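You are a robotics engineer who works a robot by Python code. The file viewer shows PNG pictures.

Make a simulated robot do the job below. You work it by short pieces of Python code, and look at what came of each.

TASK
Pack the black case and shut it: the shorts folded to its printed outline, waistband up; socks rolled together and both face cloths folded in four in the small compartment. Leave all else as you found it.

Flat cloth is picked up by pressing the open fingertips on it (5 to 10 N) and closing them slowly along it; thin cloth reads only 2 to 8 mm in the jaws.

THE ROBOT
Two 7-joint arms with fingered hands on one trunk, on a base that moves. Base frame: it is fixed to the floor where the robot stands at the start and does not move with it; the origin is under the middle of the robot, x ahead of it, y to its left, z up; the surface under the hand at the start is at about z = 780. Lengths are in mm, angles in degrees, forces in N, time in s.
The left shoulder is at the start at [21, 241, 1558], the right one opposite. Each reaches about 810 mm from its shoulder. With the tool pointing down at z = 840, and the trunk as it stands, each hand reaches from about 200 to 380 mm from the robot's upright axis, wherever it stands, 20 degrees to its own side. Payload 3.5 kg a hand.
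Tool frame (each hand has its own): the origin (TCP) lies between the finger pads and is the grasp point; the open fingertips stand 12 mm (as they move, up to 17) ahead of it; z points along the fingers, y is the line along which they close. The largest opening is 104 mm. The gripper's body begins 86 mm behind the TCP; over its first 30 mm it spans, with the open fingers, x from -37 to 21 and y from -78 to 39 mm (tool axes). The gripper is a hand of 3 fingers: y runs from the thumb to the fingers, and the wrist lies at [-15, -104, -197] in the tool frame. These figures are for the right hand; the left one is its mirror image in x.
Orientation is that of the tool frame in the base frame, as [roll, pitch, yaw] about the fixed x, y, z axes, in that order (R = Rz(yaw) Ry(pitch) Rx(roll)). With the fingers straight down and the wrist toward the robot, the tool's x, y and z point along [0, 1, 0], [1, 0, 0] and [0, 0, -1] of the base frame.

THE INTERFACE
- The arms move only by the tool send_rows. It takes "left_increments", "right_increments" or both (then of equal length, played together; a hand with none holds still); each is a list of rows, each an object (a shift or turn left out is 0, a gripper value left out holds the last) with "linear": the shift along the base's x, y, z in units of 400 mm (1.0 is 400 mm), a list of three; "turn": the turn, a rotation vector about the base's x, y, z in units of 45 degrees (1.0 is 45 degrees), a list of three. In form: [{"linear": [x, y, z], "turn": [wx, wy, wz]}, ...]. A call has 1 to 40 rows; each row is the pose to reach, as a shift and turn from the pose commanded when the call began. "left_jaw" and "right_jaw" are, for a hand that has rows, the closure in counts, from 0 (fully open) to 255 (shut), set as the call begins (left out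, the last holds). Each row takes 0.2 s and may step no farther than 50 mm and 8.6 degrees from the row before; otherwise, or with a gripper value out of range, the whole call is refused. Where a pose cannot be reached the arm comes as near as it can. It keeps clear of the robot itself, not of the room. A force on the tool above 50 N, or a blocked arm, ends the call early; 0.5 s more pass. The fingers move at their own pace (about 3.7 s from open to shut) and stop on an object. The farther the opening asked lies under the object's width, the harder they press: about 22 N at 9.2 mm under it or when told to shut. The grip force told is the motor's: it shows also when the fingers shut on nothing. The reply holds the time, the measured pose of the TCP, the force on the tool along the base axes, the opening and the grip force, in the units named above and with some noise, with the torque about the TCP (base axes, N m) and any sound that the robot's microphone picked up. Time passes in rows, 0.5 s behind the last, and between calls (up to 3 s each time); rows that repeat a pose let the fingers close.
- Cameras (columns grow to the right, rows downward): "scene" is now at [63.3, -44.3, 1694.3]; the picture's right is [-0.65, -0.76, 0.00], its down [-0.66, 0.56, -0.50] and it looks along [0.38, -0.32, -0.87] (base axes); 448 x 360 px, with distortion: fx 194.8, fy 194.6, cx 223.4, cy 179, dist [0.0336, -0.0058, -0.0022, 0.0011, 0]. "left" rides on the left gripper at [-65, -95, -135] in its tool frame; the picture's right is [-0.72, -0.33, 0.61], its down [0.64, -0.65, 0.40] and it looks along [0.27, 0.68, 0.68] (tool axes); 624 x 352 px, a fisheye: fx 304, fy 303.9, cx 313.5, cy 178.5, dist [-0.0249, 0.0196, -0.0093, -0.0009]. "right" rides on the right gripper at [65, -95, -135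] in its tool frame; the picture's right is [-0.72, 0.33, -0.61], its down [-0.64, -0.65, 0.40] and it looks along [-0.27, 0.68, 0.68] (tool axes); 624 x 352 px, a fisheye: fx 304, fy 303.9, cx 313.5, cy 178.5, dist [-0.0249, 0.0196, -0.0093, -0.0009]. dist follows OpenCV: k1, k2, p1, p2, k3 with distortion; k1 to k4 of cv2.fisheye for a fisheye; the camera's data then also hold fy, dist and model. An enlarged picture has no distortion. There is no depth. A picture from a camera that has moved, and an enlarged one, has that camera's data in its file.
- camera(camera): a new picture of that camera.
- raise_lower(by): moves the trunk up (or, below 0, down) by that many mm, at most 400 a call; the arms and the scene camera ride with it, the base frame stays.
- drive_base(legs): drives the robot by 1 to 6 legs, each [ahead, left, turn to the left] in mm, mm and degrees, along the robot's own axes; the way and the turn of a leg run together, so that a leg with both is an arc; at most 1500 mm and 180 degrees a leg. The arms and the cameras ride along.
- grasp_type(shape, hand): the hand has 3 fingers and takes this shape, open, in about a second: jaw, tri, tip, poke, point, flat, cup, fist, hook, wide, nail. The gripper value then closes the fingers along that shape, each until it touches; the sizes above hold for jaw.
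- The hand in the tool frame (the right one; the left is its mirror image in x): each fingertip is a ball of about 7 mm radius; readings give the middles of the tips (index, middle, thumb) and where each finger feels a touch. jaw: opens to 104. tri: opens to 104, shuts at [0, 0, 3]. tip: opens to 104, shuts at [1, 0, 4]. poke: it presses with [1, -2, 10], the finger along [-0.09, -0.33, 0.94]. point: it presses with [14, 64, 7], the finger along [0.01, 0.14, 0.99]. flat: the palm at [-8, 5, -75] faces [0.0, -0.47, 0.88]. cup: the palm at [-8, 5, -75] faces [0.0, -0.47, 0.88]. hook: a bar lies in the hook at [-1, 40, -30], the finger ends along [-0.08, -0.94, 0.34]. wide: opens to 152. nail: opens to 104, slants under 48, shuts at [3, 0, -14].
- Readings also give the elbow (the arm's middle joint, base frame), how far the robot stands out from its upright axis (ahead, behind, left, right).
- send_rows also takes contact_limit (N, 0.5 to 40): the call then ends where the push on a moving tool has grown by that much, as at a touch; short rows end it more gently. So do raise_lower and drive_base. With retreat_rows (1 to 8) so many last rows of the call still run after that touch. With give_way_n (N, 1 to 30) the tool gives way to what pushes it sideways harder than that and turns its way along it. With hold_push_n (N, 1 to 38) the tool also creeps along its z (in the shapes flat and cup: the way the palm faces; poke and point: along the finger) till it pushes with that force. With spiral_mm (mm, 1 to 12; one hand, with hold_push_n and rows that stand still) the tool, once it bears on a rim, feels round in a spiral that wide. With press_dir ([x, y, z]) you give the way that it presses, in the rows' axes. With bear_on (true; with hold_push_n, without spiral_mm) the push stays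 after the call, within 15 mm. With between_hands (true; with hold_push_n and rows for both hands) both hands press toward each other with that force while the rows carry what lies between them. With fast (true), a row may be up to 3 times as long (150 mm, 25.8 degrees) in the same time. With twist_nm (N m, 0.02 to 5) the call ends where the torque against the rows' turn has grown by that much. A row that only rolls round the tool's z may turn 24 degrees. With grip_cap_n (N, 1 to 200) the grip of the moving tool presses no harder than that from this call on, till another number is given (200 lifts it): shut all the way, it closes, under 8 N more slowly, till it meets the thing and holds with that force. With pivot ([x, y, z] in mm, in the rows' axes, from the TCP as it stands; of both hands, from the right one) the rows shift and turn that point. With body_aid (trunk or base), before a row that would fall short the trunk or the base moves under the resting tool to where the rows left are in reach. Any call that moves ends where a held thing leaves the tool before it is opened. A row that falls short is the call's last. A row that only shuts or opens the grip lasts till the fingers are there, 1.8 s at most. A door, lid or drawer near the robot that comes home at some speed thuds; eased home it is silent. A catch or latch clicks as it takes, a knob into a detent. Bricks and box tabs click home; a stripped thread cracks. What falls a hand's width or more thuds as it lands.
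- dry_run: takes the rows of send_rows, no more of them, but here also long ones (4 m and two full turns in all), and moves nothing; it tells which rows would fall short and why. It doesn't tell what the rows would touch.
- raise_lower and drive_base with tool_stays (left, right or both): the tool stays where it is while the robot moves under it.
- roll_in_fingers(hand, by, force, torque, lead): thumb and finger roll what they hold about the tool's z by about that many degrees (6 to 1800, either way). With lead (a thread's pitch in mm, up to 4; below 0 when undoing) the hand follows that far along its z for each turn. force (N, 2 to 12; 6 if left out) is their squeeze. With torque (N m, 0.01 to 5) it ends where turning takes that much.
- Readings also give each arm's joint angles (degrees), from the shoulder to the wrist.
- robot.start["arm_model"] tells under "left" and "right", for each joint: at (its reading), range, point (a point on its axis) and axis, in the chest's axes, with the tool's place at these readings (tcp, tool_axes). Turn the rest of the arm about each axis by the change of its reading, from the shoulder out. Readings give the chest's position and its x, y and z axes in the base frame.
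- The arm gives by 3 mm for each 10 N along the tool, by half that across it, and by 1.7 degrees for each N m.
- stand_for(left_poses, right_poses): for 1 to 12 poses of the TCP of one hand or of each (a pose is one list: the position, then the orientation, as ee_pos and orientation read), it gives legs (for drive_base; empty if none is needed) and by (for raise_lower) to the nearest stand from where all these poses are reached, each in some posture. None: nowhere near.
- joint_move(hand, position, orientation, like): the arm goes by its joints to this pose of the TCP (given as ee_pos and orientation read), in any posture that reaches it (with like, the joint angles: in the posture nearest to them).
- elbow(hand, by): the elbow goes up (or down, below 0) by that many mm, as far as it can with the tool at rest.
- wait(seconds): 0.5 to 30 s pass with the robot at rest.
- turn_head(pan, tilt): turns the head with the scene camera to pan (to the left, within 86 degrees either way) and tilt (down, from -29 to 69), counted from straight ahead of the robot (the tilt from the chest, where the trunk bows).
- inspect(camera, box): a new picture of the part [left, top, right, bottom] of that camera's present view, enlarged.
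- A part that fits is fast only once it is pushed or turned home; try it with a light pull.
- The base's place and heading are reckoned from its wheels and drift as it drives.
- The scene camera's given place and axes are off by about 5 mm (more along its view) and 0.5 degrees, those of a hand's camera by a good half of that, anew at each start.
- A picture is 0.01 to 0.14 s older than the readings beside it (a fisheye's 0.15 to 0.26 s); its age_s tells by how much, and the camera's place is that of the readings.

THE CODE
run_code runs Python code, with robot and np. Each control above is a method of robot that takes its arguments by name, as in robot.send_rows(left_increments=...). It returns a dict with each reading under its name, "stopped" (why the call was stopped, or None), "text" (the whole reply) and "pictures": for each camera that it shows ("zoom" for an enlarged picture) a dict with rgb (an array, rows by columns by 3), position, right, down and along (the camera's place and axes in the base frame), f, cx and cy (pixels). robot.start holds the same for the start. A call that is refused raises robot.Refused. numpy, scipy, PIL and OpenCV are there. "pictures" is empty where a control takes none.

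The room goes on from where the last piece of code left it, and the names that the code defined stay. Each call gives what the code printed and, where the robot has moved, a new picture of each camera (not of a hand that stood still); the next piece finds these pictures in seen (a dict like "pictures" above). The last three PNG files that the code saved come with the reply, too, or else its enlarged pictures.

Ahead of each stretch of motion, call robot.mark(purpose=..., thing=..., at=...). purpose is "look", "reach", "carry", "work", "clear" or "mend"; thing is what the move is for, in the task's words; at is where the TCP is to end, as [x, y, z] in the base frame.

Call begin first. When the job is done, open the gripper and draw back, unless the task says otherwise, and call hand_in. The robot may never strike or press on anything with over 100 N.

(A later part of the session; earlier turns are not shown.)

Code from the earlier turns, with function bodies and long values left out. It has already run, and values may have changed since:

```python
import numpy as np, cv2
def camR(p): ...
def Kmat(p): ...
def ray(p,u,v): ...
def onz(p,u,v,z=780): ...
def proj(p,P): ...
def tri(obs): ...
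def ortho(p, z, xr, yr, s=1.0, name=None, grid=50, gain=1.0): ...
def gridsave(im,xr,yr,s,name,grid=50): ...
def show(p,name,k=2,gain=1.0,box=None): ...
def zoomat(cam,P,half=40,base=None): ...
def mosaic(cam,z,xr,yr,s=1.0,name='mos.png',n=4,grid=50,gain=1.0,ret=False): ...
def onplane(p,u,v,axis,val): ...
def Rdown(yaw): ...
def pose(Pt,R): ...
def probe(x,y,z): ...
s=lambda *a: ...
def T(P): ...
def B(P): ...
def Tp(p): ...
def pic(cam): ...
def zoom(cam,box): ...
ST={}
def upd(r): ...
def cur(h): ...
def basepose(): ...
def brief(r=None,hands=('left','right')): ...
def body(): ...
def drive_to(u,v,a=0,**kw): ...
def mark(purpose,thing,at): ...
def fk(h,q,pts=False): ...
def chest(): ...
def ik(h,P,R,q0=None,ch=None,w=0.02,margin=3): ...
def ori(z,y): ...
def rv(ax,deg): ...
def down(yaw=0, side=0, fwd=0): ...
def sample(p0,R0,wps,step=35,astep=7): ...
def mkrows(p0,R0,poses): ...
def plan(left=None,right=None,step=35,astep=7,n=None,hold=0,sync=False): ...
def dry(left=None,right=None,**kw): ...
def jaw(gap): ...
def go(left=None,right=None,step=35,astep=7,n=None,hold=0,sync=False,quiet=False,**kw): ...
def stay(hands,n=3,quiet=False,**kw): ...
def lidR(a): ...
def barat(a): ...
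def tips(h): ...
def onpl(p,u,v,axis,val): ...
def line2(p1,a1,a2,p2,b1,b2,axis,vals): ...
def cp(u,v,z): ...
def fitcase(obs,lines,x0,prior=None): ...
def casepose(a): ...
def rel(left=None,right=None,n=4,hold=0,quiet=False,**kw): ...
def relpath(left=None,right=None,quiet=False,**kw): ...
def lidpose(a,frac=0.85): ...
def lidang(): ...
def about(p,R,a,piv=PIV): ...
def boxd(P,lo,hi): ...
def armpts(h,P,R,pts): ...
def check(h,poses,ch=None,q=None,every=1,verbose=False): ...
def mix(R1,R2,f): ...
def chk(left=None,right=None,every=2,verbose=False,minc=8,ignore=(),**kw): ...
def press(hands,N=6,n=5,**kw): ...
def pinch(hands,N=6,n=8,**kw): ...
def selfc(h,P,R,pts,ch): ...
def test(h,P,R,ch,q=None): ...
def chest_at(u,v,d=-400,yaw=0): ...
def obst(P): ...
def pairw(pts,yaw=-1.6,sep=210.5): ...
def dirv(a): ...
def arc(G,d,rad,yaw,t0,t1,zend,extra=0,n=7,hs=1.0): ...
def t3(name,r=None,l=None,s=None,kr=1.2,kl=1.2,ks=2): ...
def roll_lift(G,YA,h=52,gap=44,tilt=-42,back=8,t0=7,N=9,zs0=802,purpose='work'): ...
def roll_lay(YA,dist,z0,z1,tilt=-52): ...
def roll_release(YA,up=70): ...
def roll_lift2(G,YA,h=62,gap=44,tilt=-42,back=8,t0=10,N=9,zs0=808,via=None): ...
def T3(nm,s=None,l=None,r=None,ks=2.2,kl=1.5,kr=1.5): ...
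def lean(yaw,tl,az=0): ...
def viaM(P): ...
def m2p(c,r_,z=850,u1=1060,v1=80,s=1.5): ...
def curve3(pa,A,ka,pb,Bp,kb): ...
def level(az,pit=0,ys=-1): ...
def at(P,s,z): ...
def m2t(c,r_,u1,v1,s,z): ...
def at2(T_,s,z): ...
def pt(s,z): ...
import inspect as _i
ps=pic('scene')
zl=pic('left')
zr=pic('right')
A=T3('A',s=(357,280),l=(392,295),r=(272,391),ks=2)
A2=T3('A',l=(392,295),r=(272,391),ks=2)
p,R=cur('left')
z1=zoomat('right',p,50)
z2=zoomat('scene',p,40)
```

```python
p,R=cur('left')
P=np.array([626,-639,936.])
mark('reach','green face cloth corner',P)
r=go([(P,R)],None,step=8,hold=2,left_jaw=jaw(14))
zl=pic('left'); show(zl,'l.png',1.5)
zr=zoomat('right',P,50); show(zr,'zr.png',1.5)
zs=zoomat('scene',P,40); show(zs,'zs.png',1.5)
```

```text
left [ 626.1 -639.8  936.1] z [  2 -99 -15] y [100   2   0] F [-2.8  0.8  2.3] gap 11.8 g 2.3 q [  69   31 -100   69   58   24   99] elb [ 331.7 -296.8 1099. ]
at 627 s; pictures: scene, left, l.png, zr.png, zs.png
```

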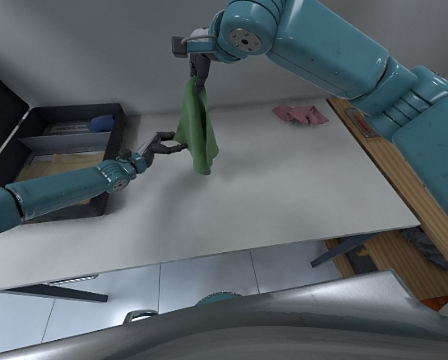

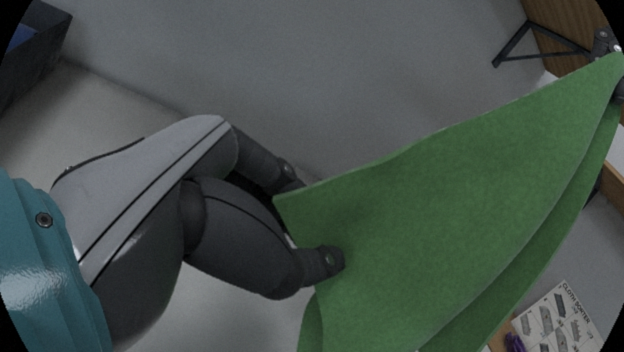

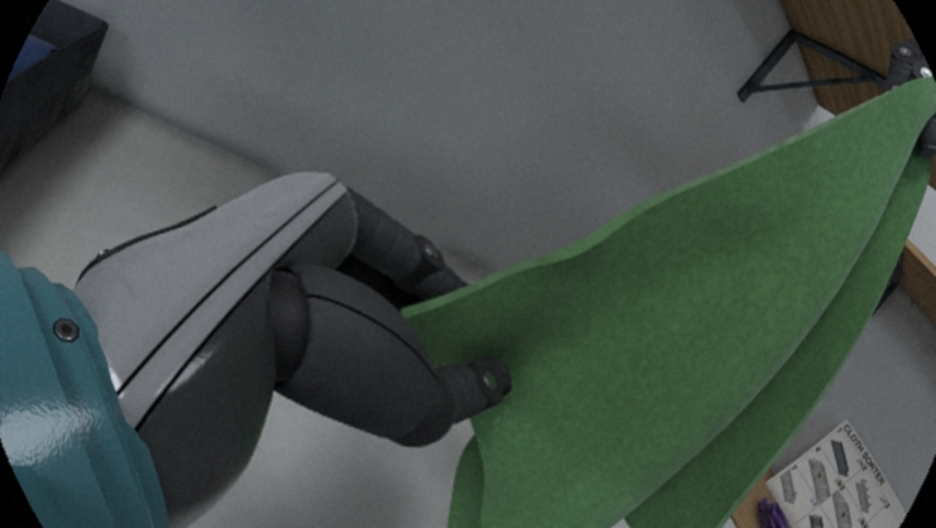

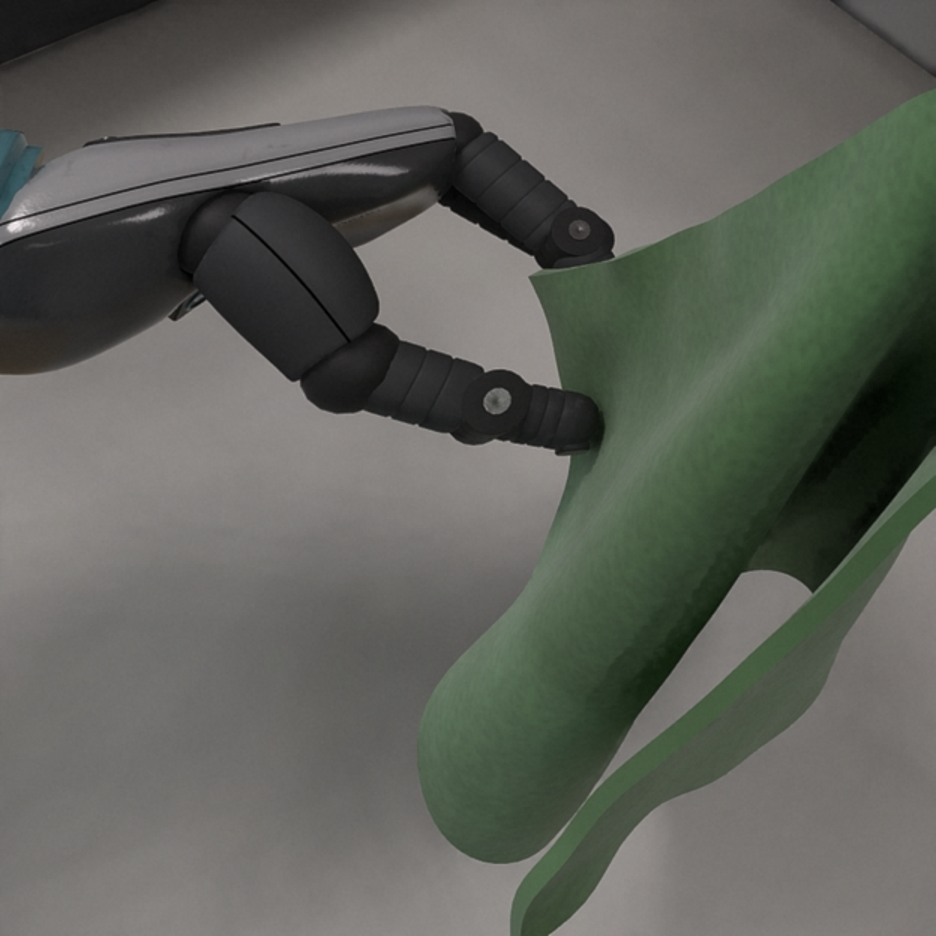

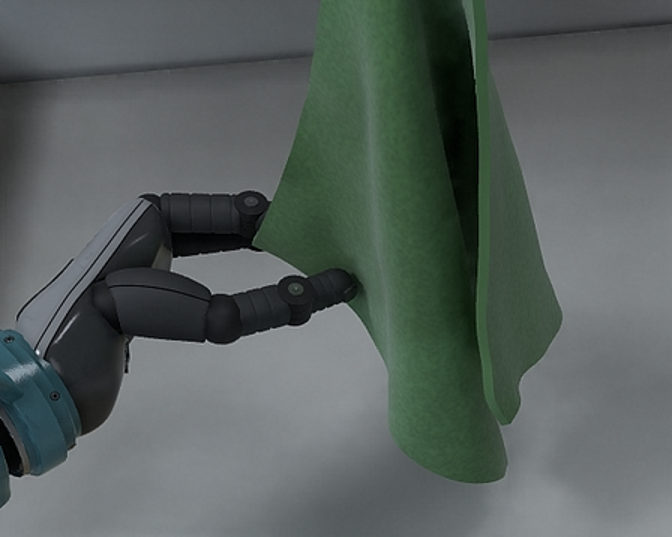

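```python
A=T3('A',s=(252,244),l=(402,310),r=(528,275),ks=1.5)
A2=T3('A',l=(402,310),r=(528,275),ks=1.5)
p,R=cur('left')
print('A in tool',R.inv().apply(A-p),R.inv().apply(A2-p))
th=T3('thumb',s=(345,284),l=(492,380),r=(580,420),ks=1.5); print(R.inv().apply(th-p), R.inv().apply(tips('left')-p))
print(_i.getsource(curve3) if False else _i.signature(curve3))
```

```text
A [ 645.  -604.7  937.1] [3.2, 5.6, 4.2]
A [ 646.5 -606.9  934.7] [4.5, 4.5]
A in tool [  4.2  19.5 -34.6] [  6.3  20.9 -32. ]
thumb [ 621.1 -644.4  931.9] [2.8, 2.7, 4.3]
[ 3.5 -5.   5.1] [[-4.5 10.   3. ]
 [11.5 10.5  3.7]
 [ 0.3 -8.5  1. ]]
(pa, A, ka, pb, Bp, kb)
at 627 s; pictures: none, as the robot has not moved
```

```python
p,R=cur('left')
P=p+np.array([9,13,10.])
mark('reach','green face cloth corner',P)
r=go([(P,R)],None,step=5,hold=3,left_jaw=jaw(24))
zl=pic('left'); show(zl,'l.png',1.5)
zr=zoomat('right',P,50); show(zr,'zr.png',1.5)
zs=zoomat('scene',P,40); show(zs,'zs.png',1.5)
```

```text
left [ 635.3 -626.1  946. ] z [  2 -99 -15] y [100   2   0] F [-2.5  0.8  2.6] gap 26.4 g 0.1 q [  71   32 -103   68   56   26  103] elb [ 336.  -292.8 1110. ]
at 629 s; pictures: scene, left, l.png, zr.png, zs.png
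```

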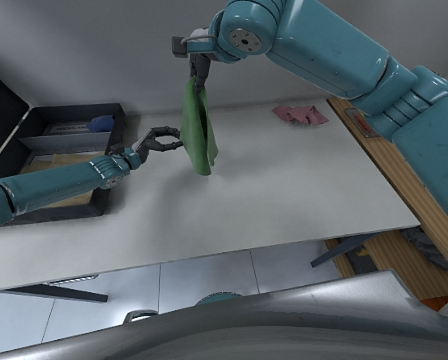

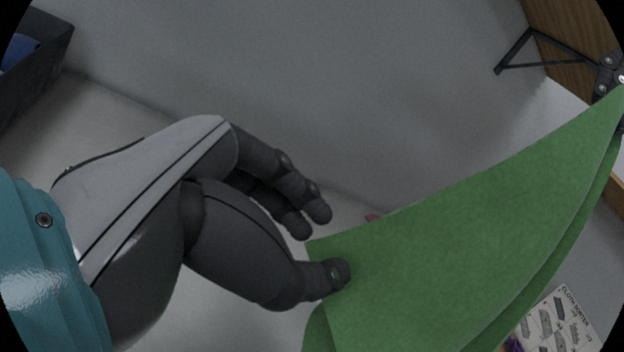

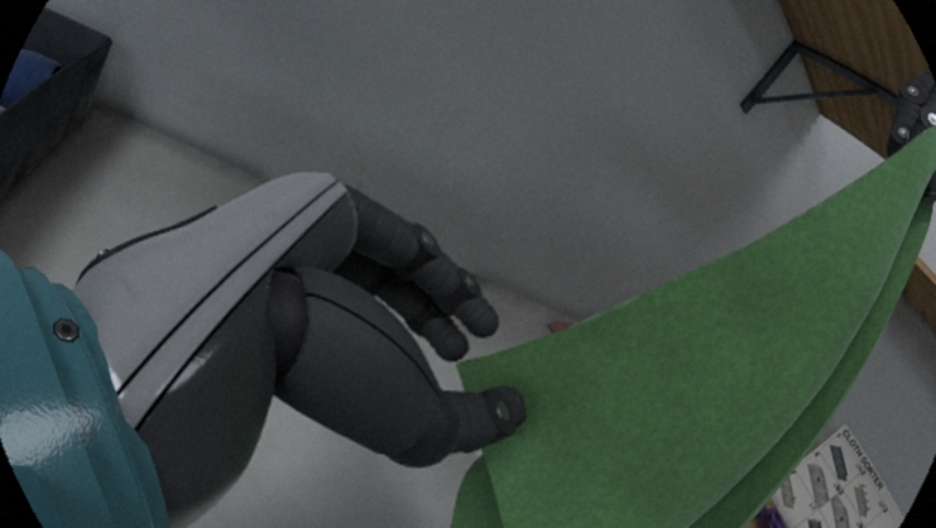

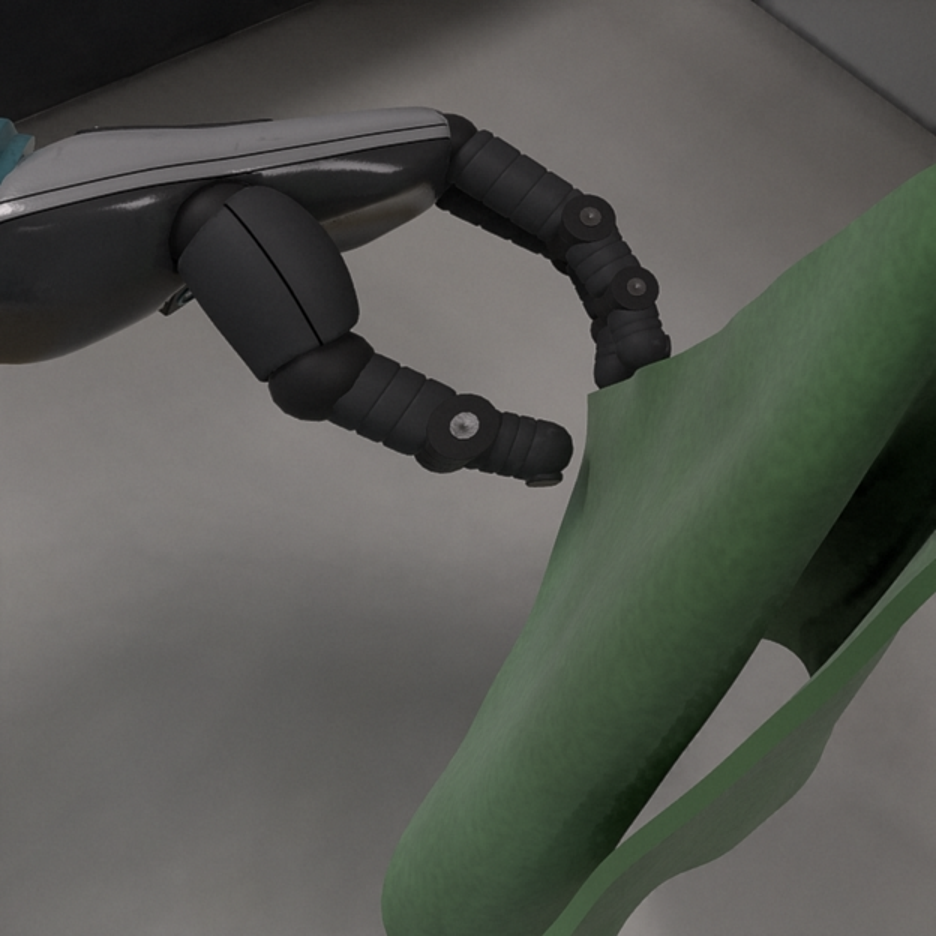

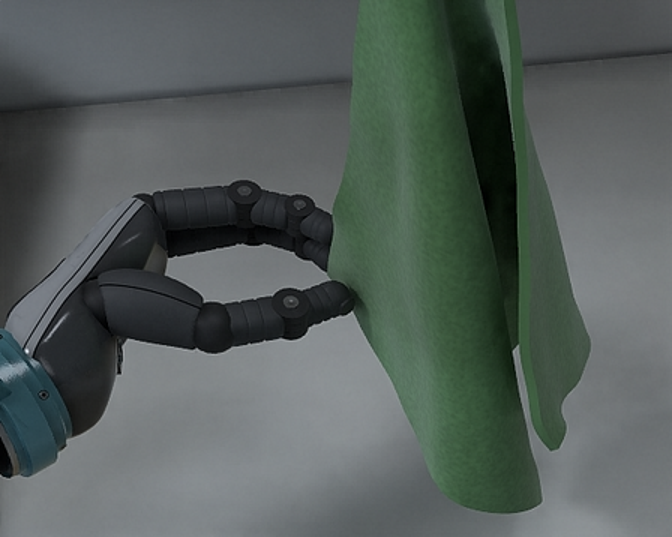

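```python
A=T3('A',s=(327,275),l=(457,364),r=(589,394),ks=1.5)
p,R=cur('left')
print('A in tool',R.inv().apply(A-p))
zl=pic('left'); show(zl,'l.png',1.5)
zr=zoomat('right',P,50); show(zr,'zr.png',1.5)
zs=zoomat('scene',P,40); show(zs,'zs.png',1.5)
```

```text
A [ 644.6 -625.2  933.8] [3.5, 3.3, 4.4]
A in tool [12.2  9.4  1.1]
at 630 s; pictures: l.png, zr.png, zs.png
```

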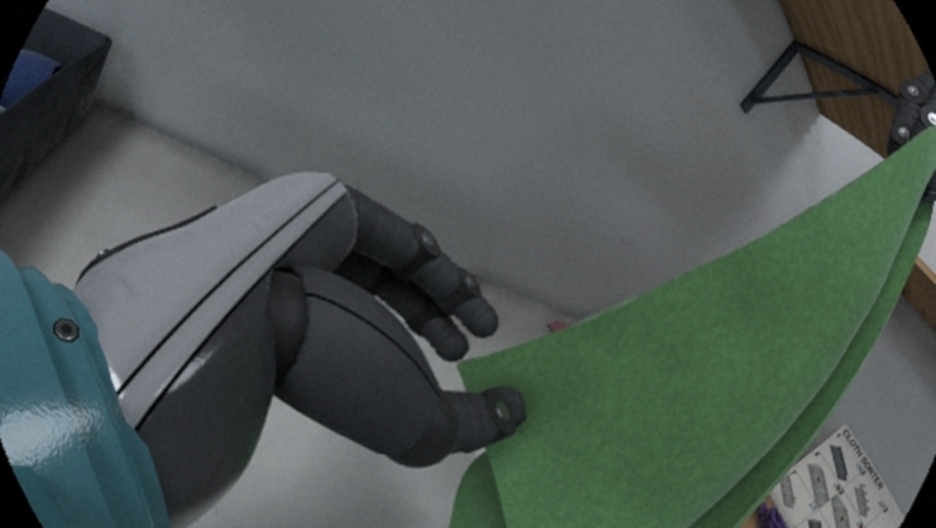

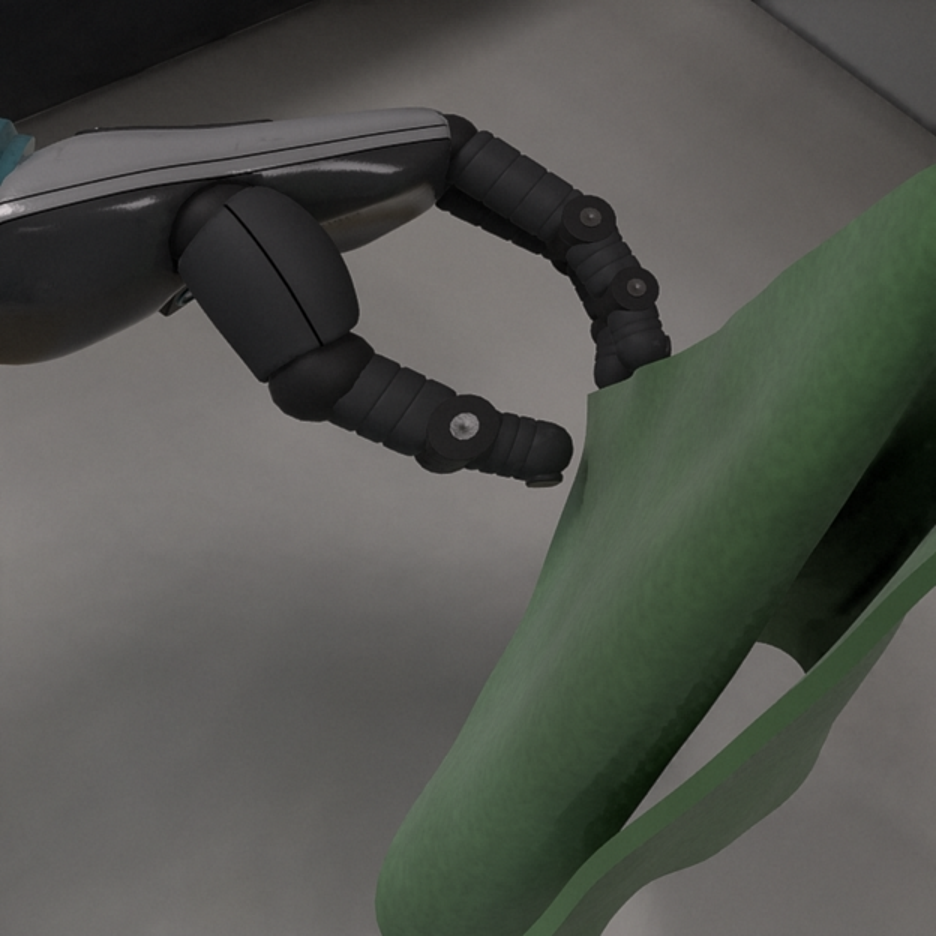

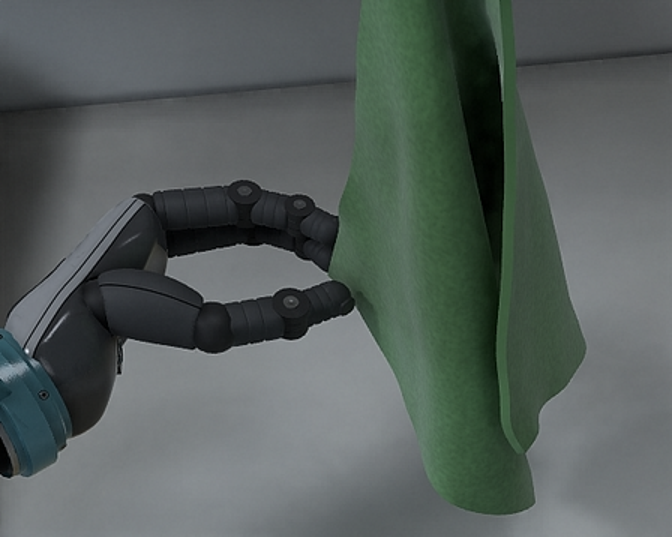

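```python
p,R=cur('left')
P=np.array([631,-643,936.])
mark('reach','green face cloth corner',P)
r=go([(P,R)],None,step=6,hold=1)
zl=pic('left'); show(zl,'l.png',1.5)
zr=zoomat('right',P,50); show(zr,'zr.png',1.5)
zs=zoomat('scene',P,40); show(zs,'zs.png',1.5)
```

```text
left [ 630.8 -643.5  935.7] z [  2 -99 -15] y [100   2   0] F [-2.7  0.6  2.6] gap 23.2 g 1.8 q [  70   30 -103   68   60   26   99] elb [ 337.4 -303.7 1102. ]
at 631 s; pictures: scene, left, l.png, zr.png, zs.png
```

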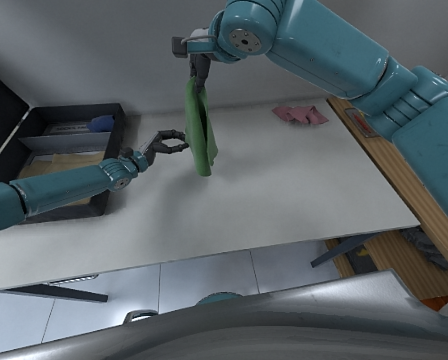

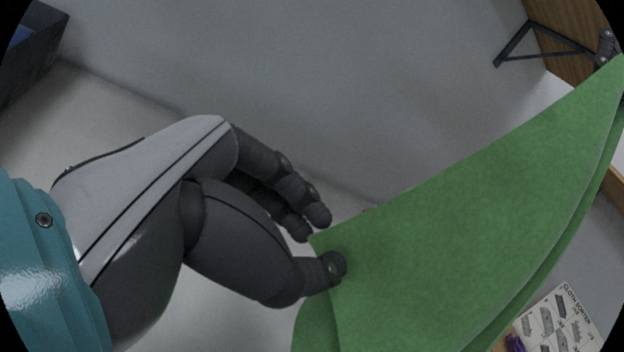

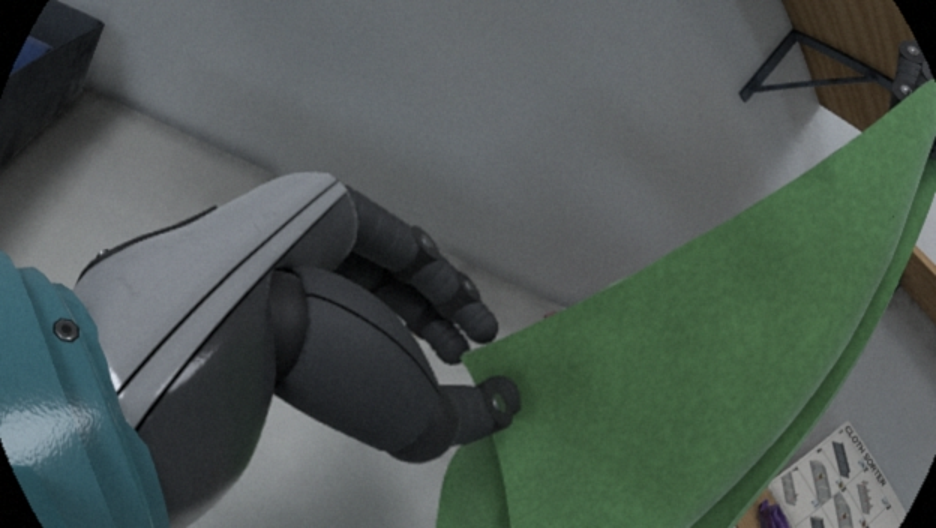

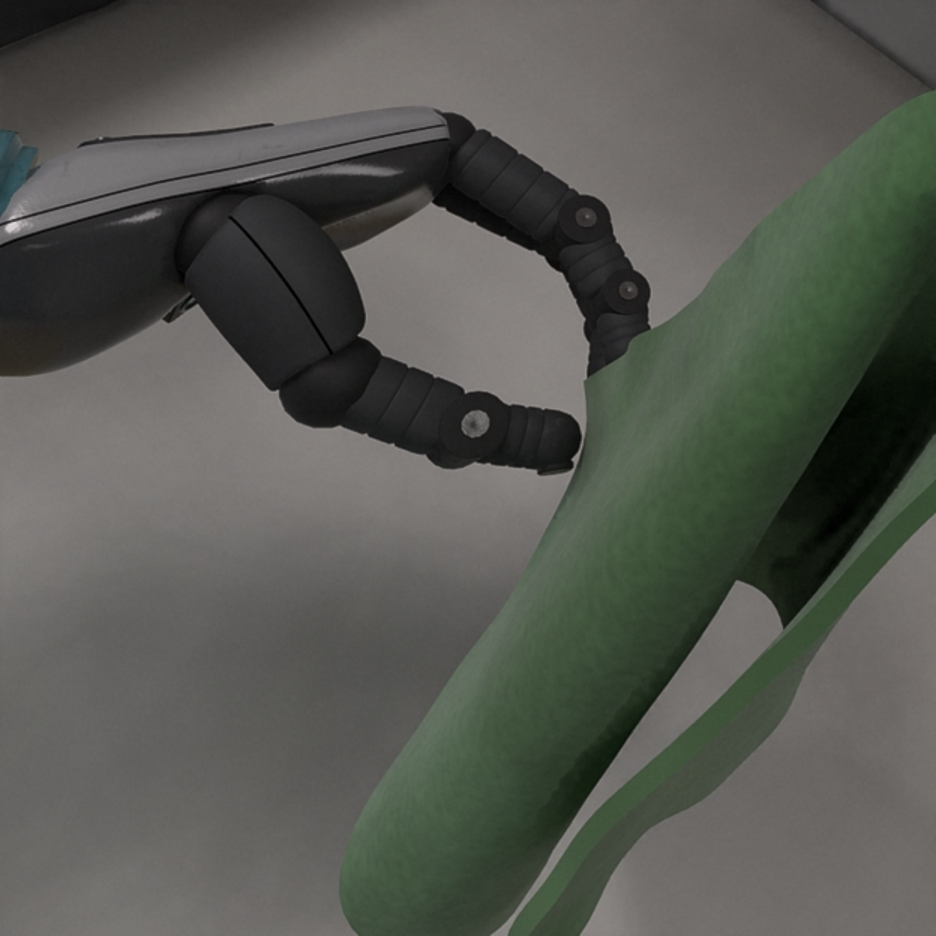

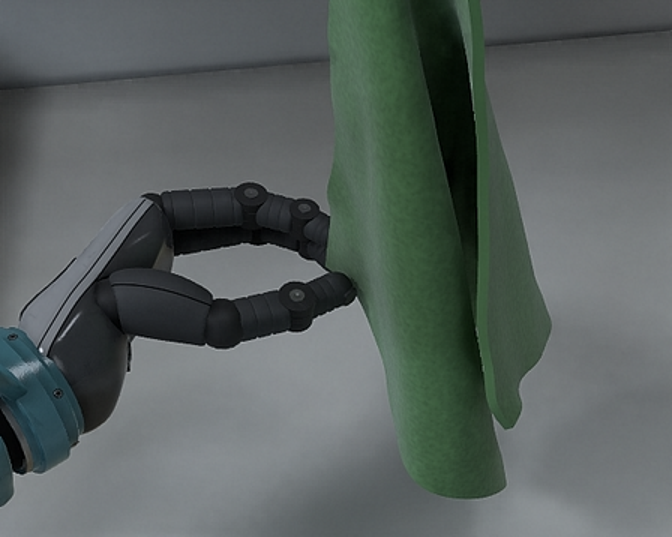

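```python
p,R=cur('left')
P=np.array([640,-641,934.])
mark('reach','green face cloth corner',P)
r=go([(P,R)],None,step=4,hold=3,left_jaw=jaw(48))
zl=pic('left'); show(zl,'l.png',1.5)
zr=zoomat('right',P,50); show(zr,'zr.png',1.5)
zs=zoomat('scene',P,40); show(zs,'zs.png',1.5)
```

```text
left [ 640.2 -640.9  934.6] z [  2 -99 -15] y [100   2   0] F [-2.8  1.   2.3] gap 47.4 g 0.0 q [  71   28 -104   64   58   28  103] elb [ 342.3 -311.8 1105. ]
at 633 s; pictures: scene, left, l.png, zr.png, zs.png
```

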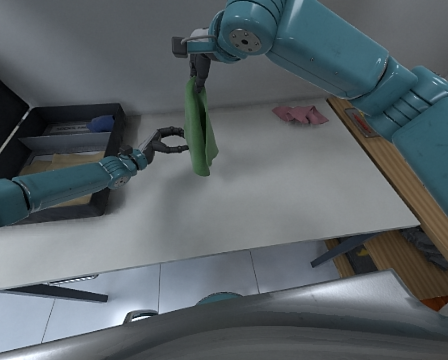

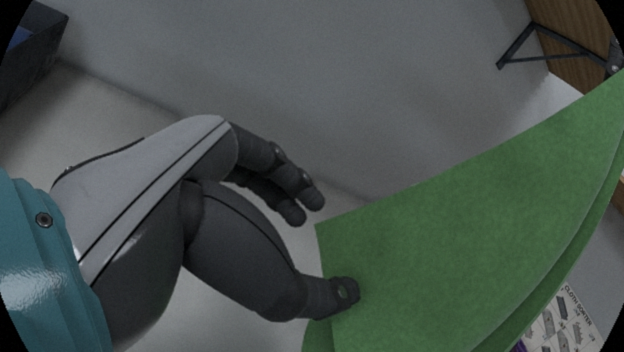

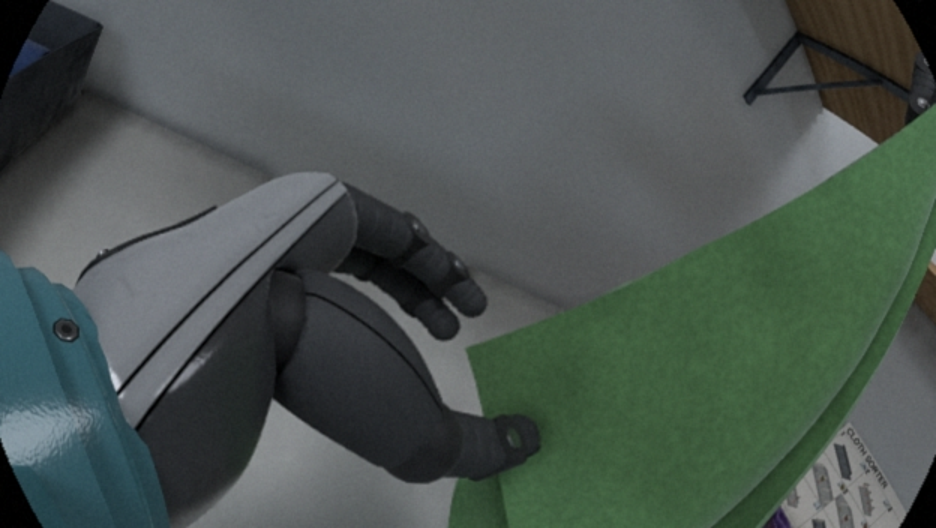

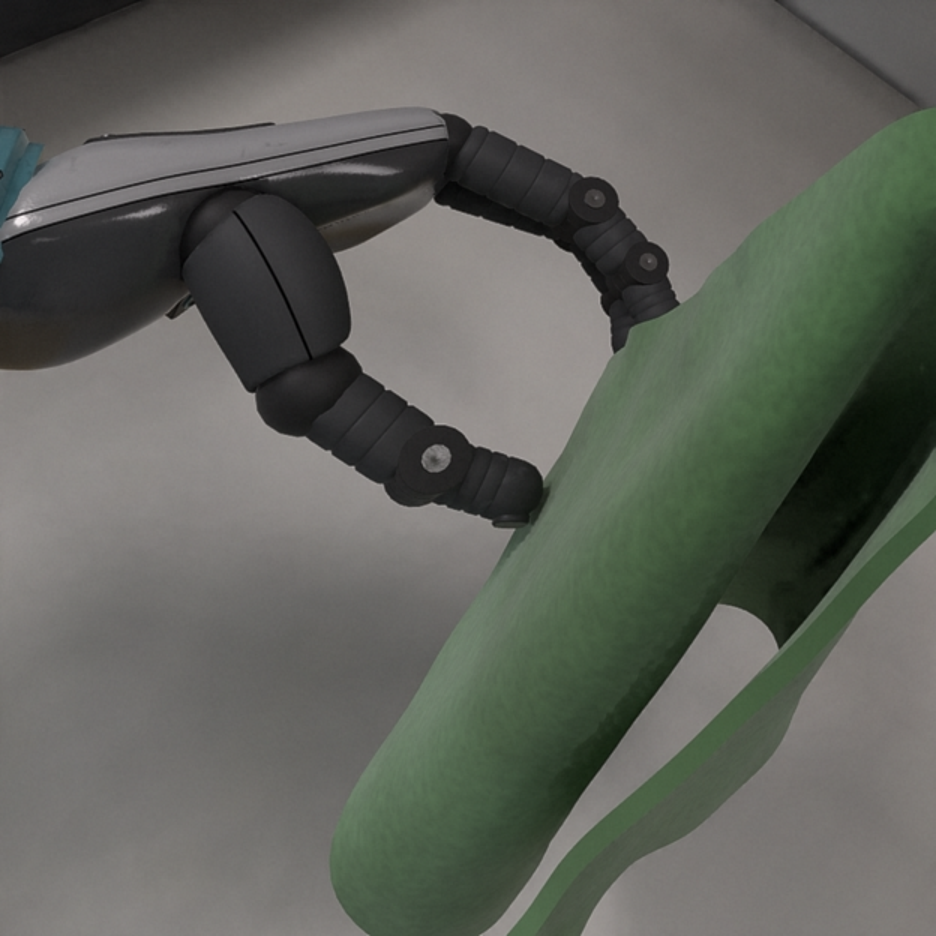

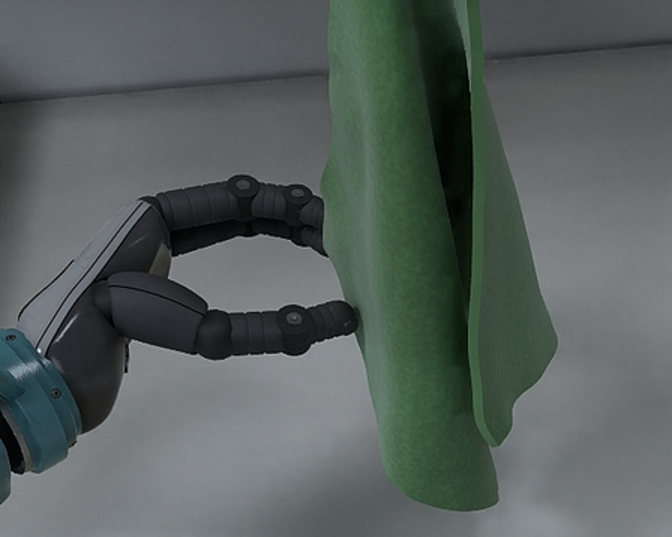

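```python
A=T3('A',s=(325,250),l=(468,349),r=(612,355),ks=1.5)
p,R=cur('left')
print('A in tool',R.inv().apply(A-p)); print(tips('left'))
print(cur('right'), ST['right'].keys() if isinstance(ST.get('right'),dict) else ST.keys())
e=curve3(zl,[(468,349),(520,335),(580,308),(640,280),(720,240),(800,197),(880,145)],1.5,zs,[(325,250),(324,200),(322,175),(329,145),(331,100),(330,0)],1.5)
print(e)
```

```text
A [ 655.5 -640.8  931.4] [3.7, 7.1, 6.4]
A in tool [ 3.2 15.3  0.7]
[[ 671.5 -644.9  939.5]
 [ 671.3 -643.   922.5]
 [ 608.6 -645.   935.2]]
(array([ 590.2, -700.3, 1137.2]), Rotation.from_matrix(array([[-0.1,  1. ,  0.2],
                            [ 1. ,  0.1,  0.2],
                            [ 0.2,  0.2, -0.9]]))) dict_keys(['stopped', 'text', 'clock', 'left_ee_pos', 'left_orientation', 'left_wrist_force', 'left_wrist_torque', 'left_finger_gap', 'left_grasp_force', 'left_shape', 'left_fingertips', 'left_joint angles', 'left_elbow', 'right_ee_pos', 'right_orientation', 'right_wrist_force', 'right_wrist_torque', 'right_finger_gap', 'right_grasp_force', 'right_shape', 'right_fingertips', 'right_joint angles', 'right_elbow', 'trunk travel left (down, up)', 'robot x, y, heading', 'stands out', 'chest position', 'chest axes', 'head pan, tilt', 'arm_model', "left joints allow a turn about the tool's z of", "right joints allow a turn about the tool's z of", 'left_touch', 'stopped in row 7 (left hand)', 'left_mean force', 'right_mean force', 'stopped in row 4 (left hand)', 'right_touch', 'stopped in row 16 (right hand)', 'stopped in row 6 (right hand)', 'stopped in row 3 (left hand)', 'the left forearm leant on something, up to 12 N', 'stopped in row 9 (right hand)', 'left_still pressing with', 'stopped in row 4 (right hand)', 'the right hand was carried 22.0 mm aside'])
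  (468, 349) -> [325. 250.] [ 648.1 -637.8  934. ] 3.8
  (520, 335) -> [325. 246.] [ 634.3 -639.6  953.7] 0.2
  (580, 308) -> [324. 218.] [ 626.6 -642.5  976.9] 0.2
  (640, 280) -> [323. 189.] [ 619.9 -645.2  998.4] 0.0
  (720, 240) -> [329. 145.] [ 612.6 -651.7 1026. ] 0.1
  (800, 197) -> [331.  95.] [ 604.3 -656.8 1055.6] 0.1
  (880, 145) -> [330.  27.] [ 595.2 -661.5 1090.5] 0.1
[[ 648.1 -637.8  934. ]
 [ 634.3 -639.6  953.7]
 [ 626.6 -642.5  976.9]
 [ 619.9 -645.2  998.4]
 [ 612.6 -651.7 1026. ]
 [ 604.3 -656.8 1055.6]
 [ 595.2 -661.5 1090.5]]
at 633 s; pictures: none, as the robot has not moved
```

```python
pl,Rl=cur('left'); pr,Rr=cur('right')
Rr2=rv([0,0,1],58)*Rr
Lw=[(np.array([632,-612,934.]),Rl),(np.array([605,-585,934.]),Rl)]
Rw=[(pr,rv([0,0,1],8)*Rr),(pr+[15,0,0],Rr2)]
ok=chk(Lw,Rw,step=10,astep=4,sync=True)
print(ok)
```

```text
left ikerr 0 {'case': (48, 'fore', 15)} q [  70   40 -105   75   58   29  100]
right ikerr 0 {} q [ 83  21 -50  71  93 -74 -18]
dry 16 rows: every row is in reach
True
at 636 s; pictures: scene
```

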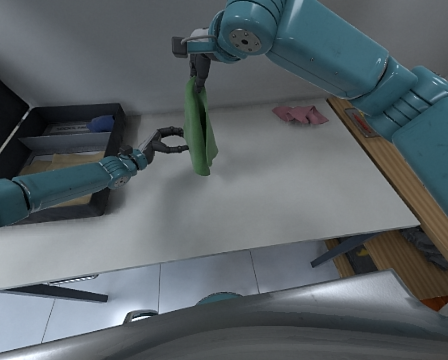

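```python
mark('reach','green face cloth corner',Lw[-1][0])
r=go(Lw,Rw,step=10,astep=4,sync=True,hold=5,left_jaw=jaw(36))
P=np.array([595,-615,934.])
zl=pic('left'); show(zl,'l.png',1.5)
zr=zoomat('right',P,60); show(zr,'zr.png',1.5)
zs=zoomat('scene',P,40); show(zs,'zs.png',1.5)
```

```text
left [ 605.1 -585.   933.1] z [  2 -99 -15] y [100   2   0] F [-2.9  0.5  2.6] gap 36.6 g 0.1 q [  70   40 -104   75   57   29  100] elb [ 312.8 -258.  1112. ]
right [ 605.3 -699.9 1137.1] z [ -8  30 -95] y [44 87 24] F [-0.6 -1.5  0.1] gap 0.0 g 21.9 q [ 84  22 -53  72  95 -72 -18] elb [  377.4 -1000.8  1185. ]
at 641 s; pictures: scene, right, left, l.png, zr.png, zs.png
```

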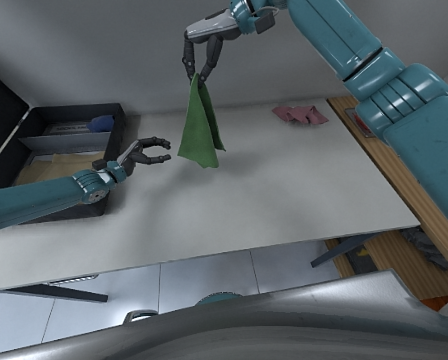

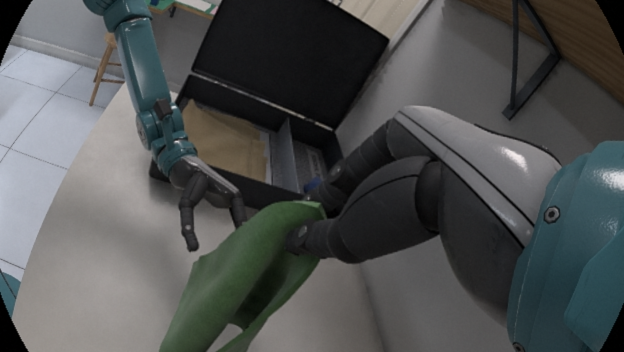

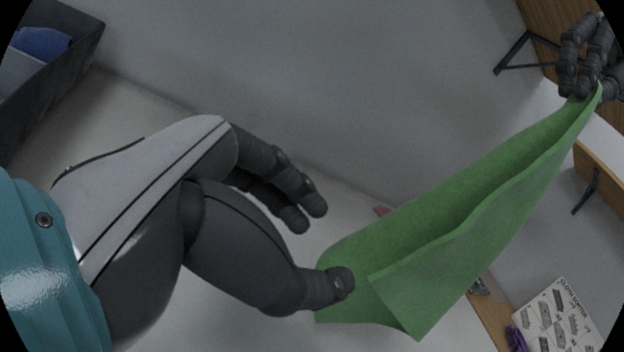

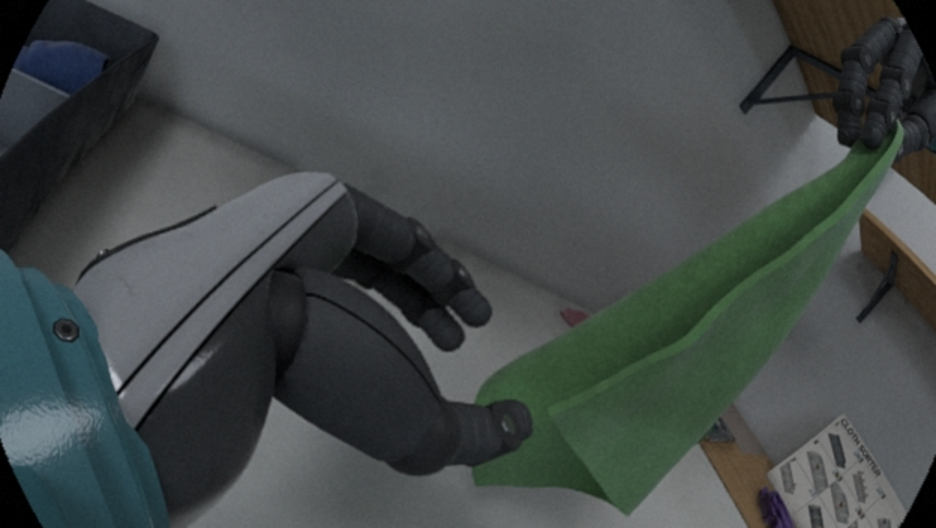

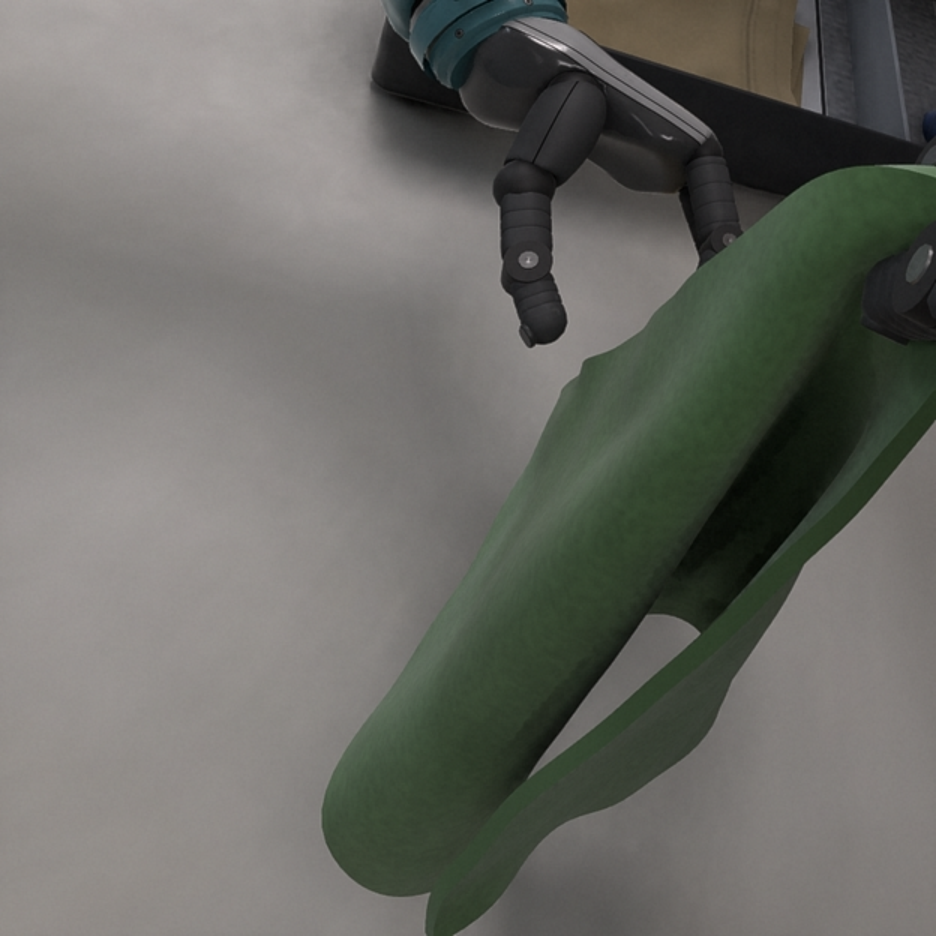

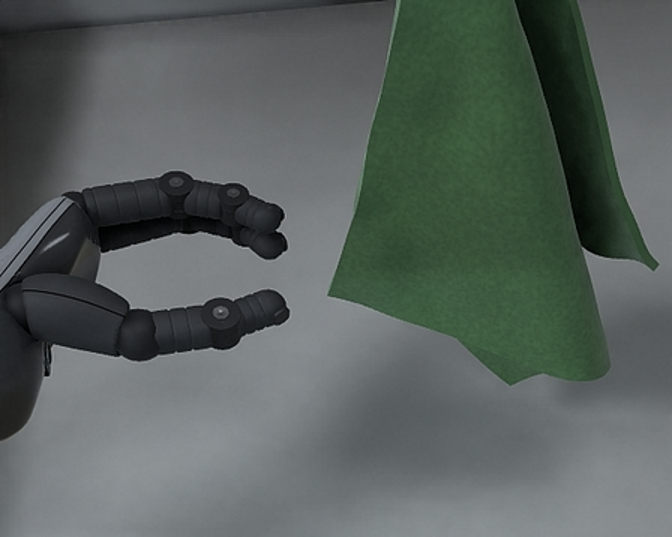

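```python
A=T3('A',s=(328,294),l=(548,410),r=(564,388),ks=1.5)
A=T3('A',s=(328,294),l=(548,410),ks=1.5)
e=curve3(zl,[(548,410),(600,388),(650,360),(700,330)],1.5,zs,[(328,294),(352,220),(368,145),(385,70)],1.5)
e=curve3(zl,[(548,410),(570,442),(590,470),(610,492)],1.5,zs,[(328,294),(400,320),(460,340),(540,372)],1.5)
print(tips('left'))
```

```text
A [ 586.9 -612.   931.9] [2.6, 3.8, 5.7]
A [ 582.7 -611.9  932.7] [0.0, 0.0]
  (548, 410) -> [328. 294.] [ 582.7 -611.9  932.7] 0.0
  (600, 388) -> [338. 264.] [ 579.3 -619.9  953.7] 0.1
  (650, 360) -> [348. 231.] [ 577.8 -628.2  974.5] 0.2
  (700, 330) -> [358. 193.] [ 575.9 -635.8  996.5] 0.2
  (548, 410) -> [328. 294.] [ 582.7 -611.9  932.7] 0.0
  (570, 442) -> [389. 316.] [ 575.2 -636.7  921.4] 0.0
  (590, 470) -> [459. 340.] [ 567.2 -666.3  908. ] 0.0
  (610, 492) -> [514. 361.] [ 556.3 -689.8  900.2] 0.1
[[ 630.8 -589.5  939. ]
 [ 630.  -585.8  921.8]
 [ 579.9 -587.9  932.6]]
at 641 s; pictures: none, as the robot has not moved
```

```python
pl,Rl=cur('left')
P=np.array([580,-627,940.])
mark('reach','green face cloth corner',P)
r=go([(np.array([585,-597,938.]),Rl),(P,Rl)],None,step=10,hold=1,quiet=True)
zl=pic('left'); show(zl,'l0.png',1.5)
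zs=zoomat('scene',P,40); show(zs,'zs.png',1.5)
print(cur('left')[0], proj(zl,[584,-612,932])*1.5)
```

```text
[ 579.6 -627.   940.5] [[437.6 352.9]]
at 643 s; pictures: scene, left, l0.png, zs.png
```

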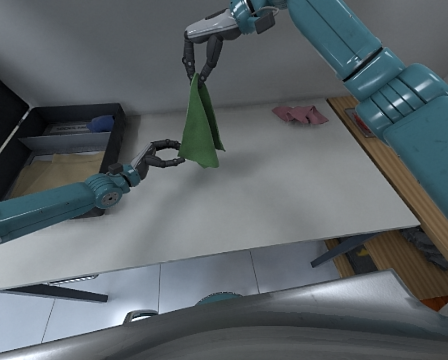

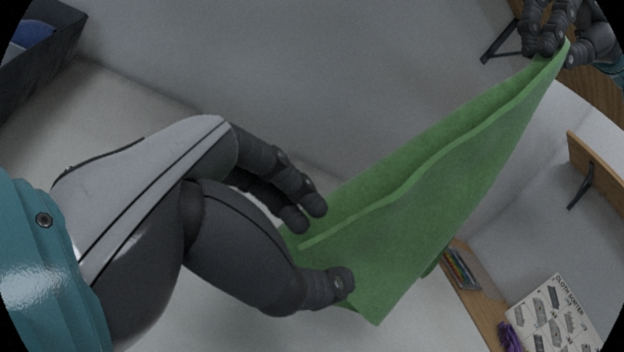

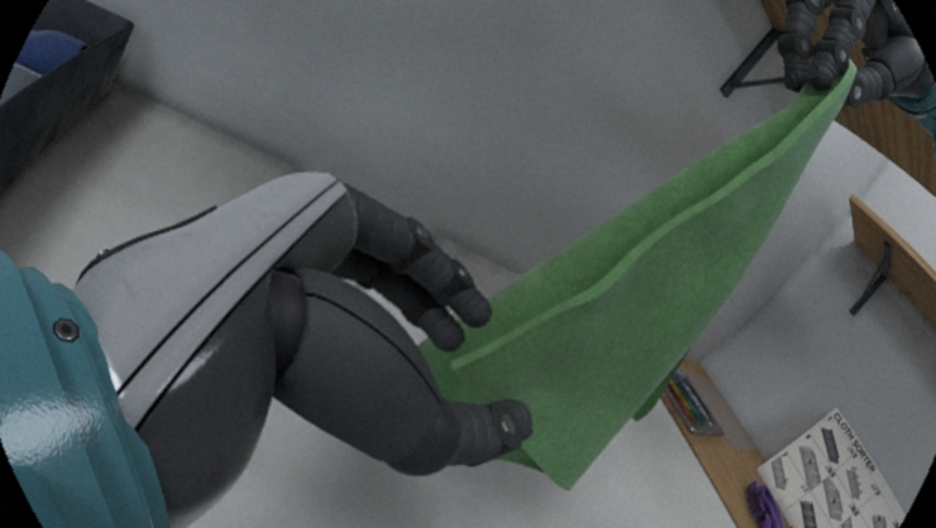

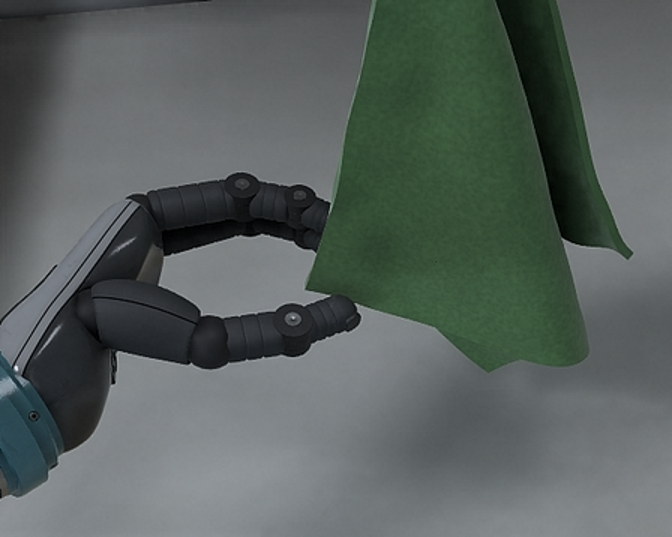

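```python
A=T3('A',s=(306,288),l=(451,366),ks=1.5)
mark('work','green face cloth corner',cur('left')[0])
r=rel([0,-1.5,0],None,n=2,hold=5,left_jaw=255)
zl=pic('left'); show(zl,'l0.png',1.5)
zs=zoomat('scene',P,40); show(zs,'zs.png',1.5)
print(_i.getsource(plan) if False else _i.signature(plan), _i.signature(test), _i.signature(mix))
print(ST['chest position'], ST['trunk travel left (down, up)'])
```

```text
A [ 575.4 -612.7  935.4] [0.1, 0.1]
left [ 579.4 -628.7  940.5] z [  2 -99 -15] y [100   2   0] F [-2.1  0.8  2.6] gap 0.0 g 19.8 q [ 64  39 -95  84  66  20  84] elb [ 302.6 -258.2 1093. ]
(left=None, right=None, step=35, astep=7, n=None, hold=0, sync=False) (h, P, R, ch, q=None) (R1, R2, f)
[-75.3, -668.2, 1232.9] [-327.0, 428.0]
at 646 s; pictures: scene, left, l0.png, zs.png
```

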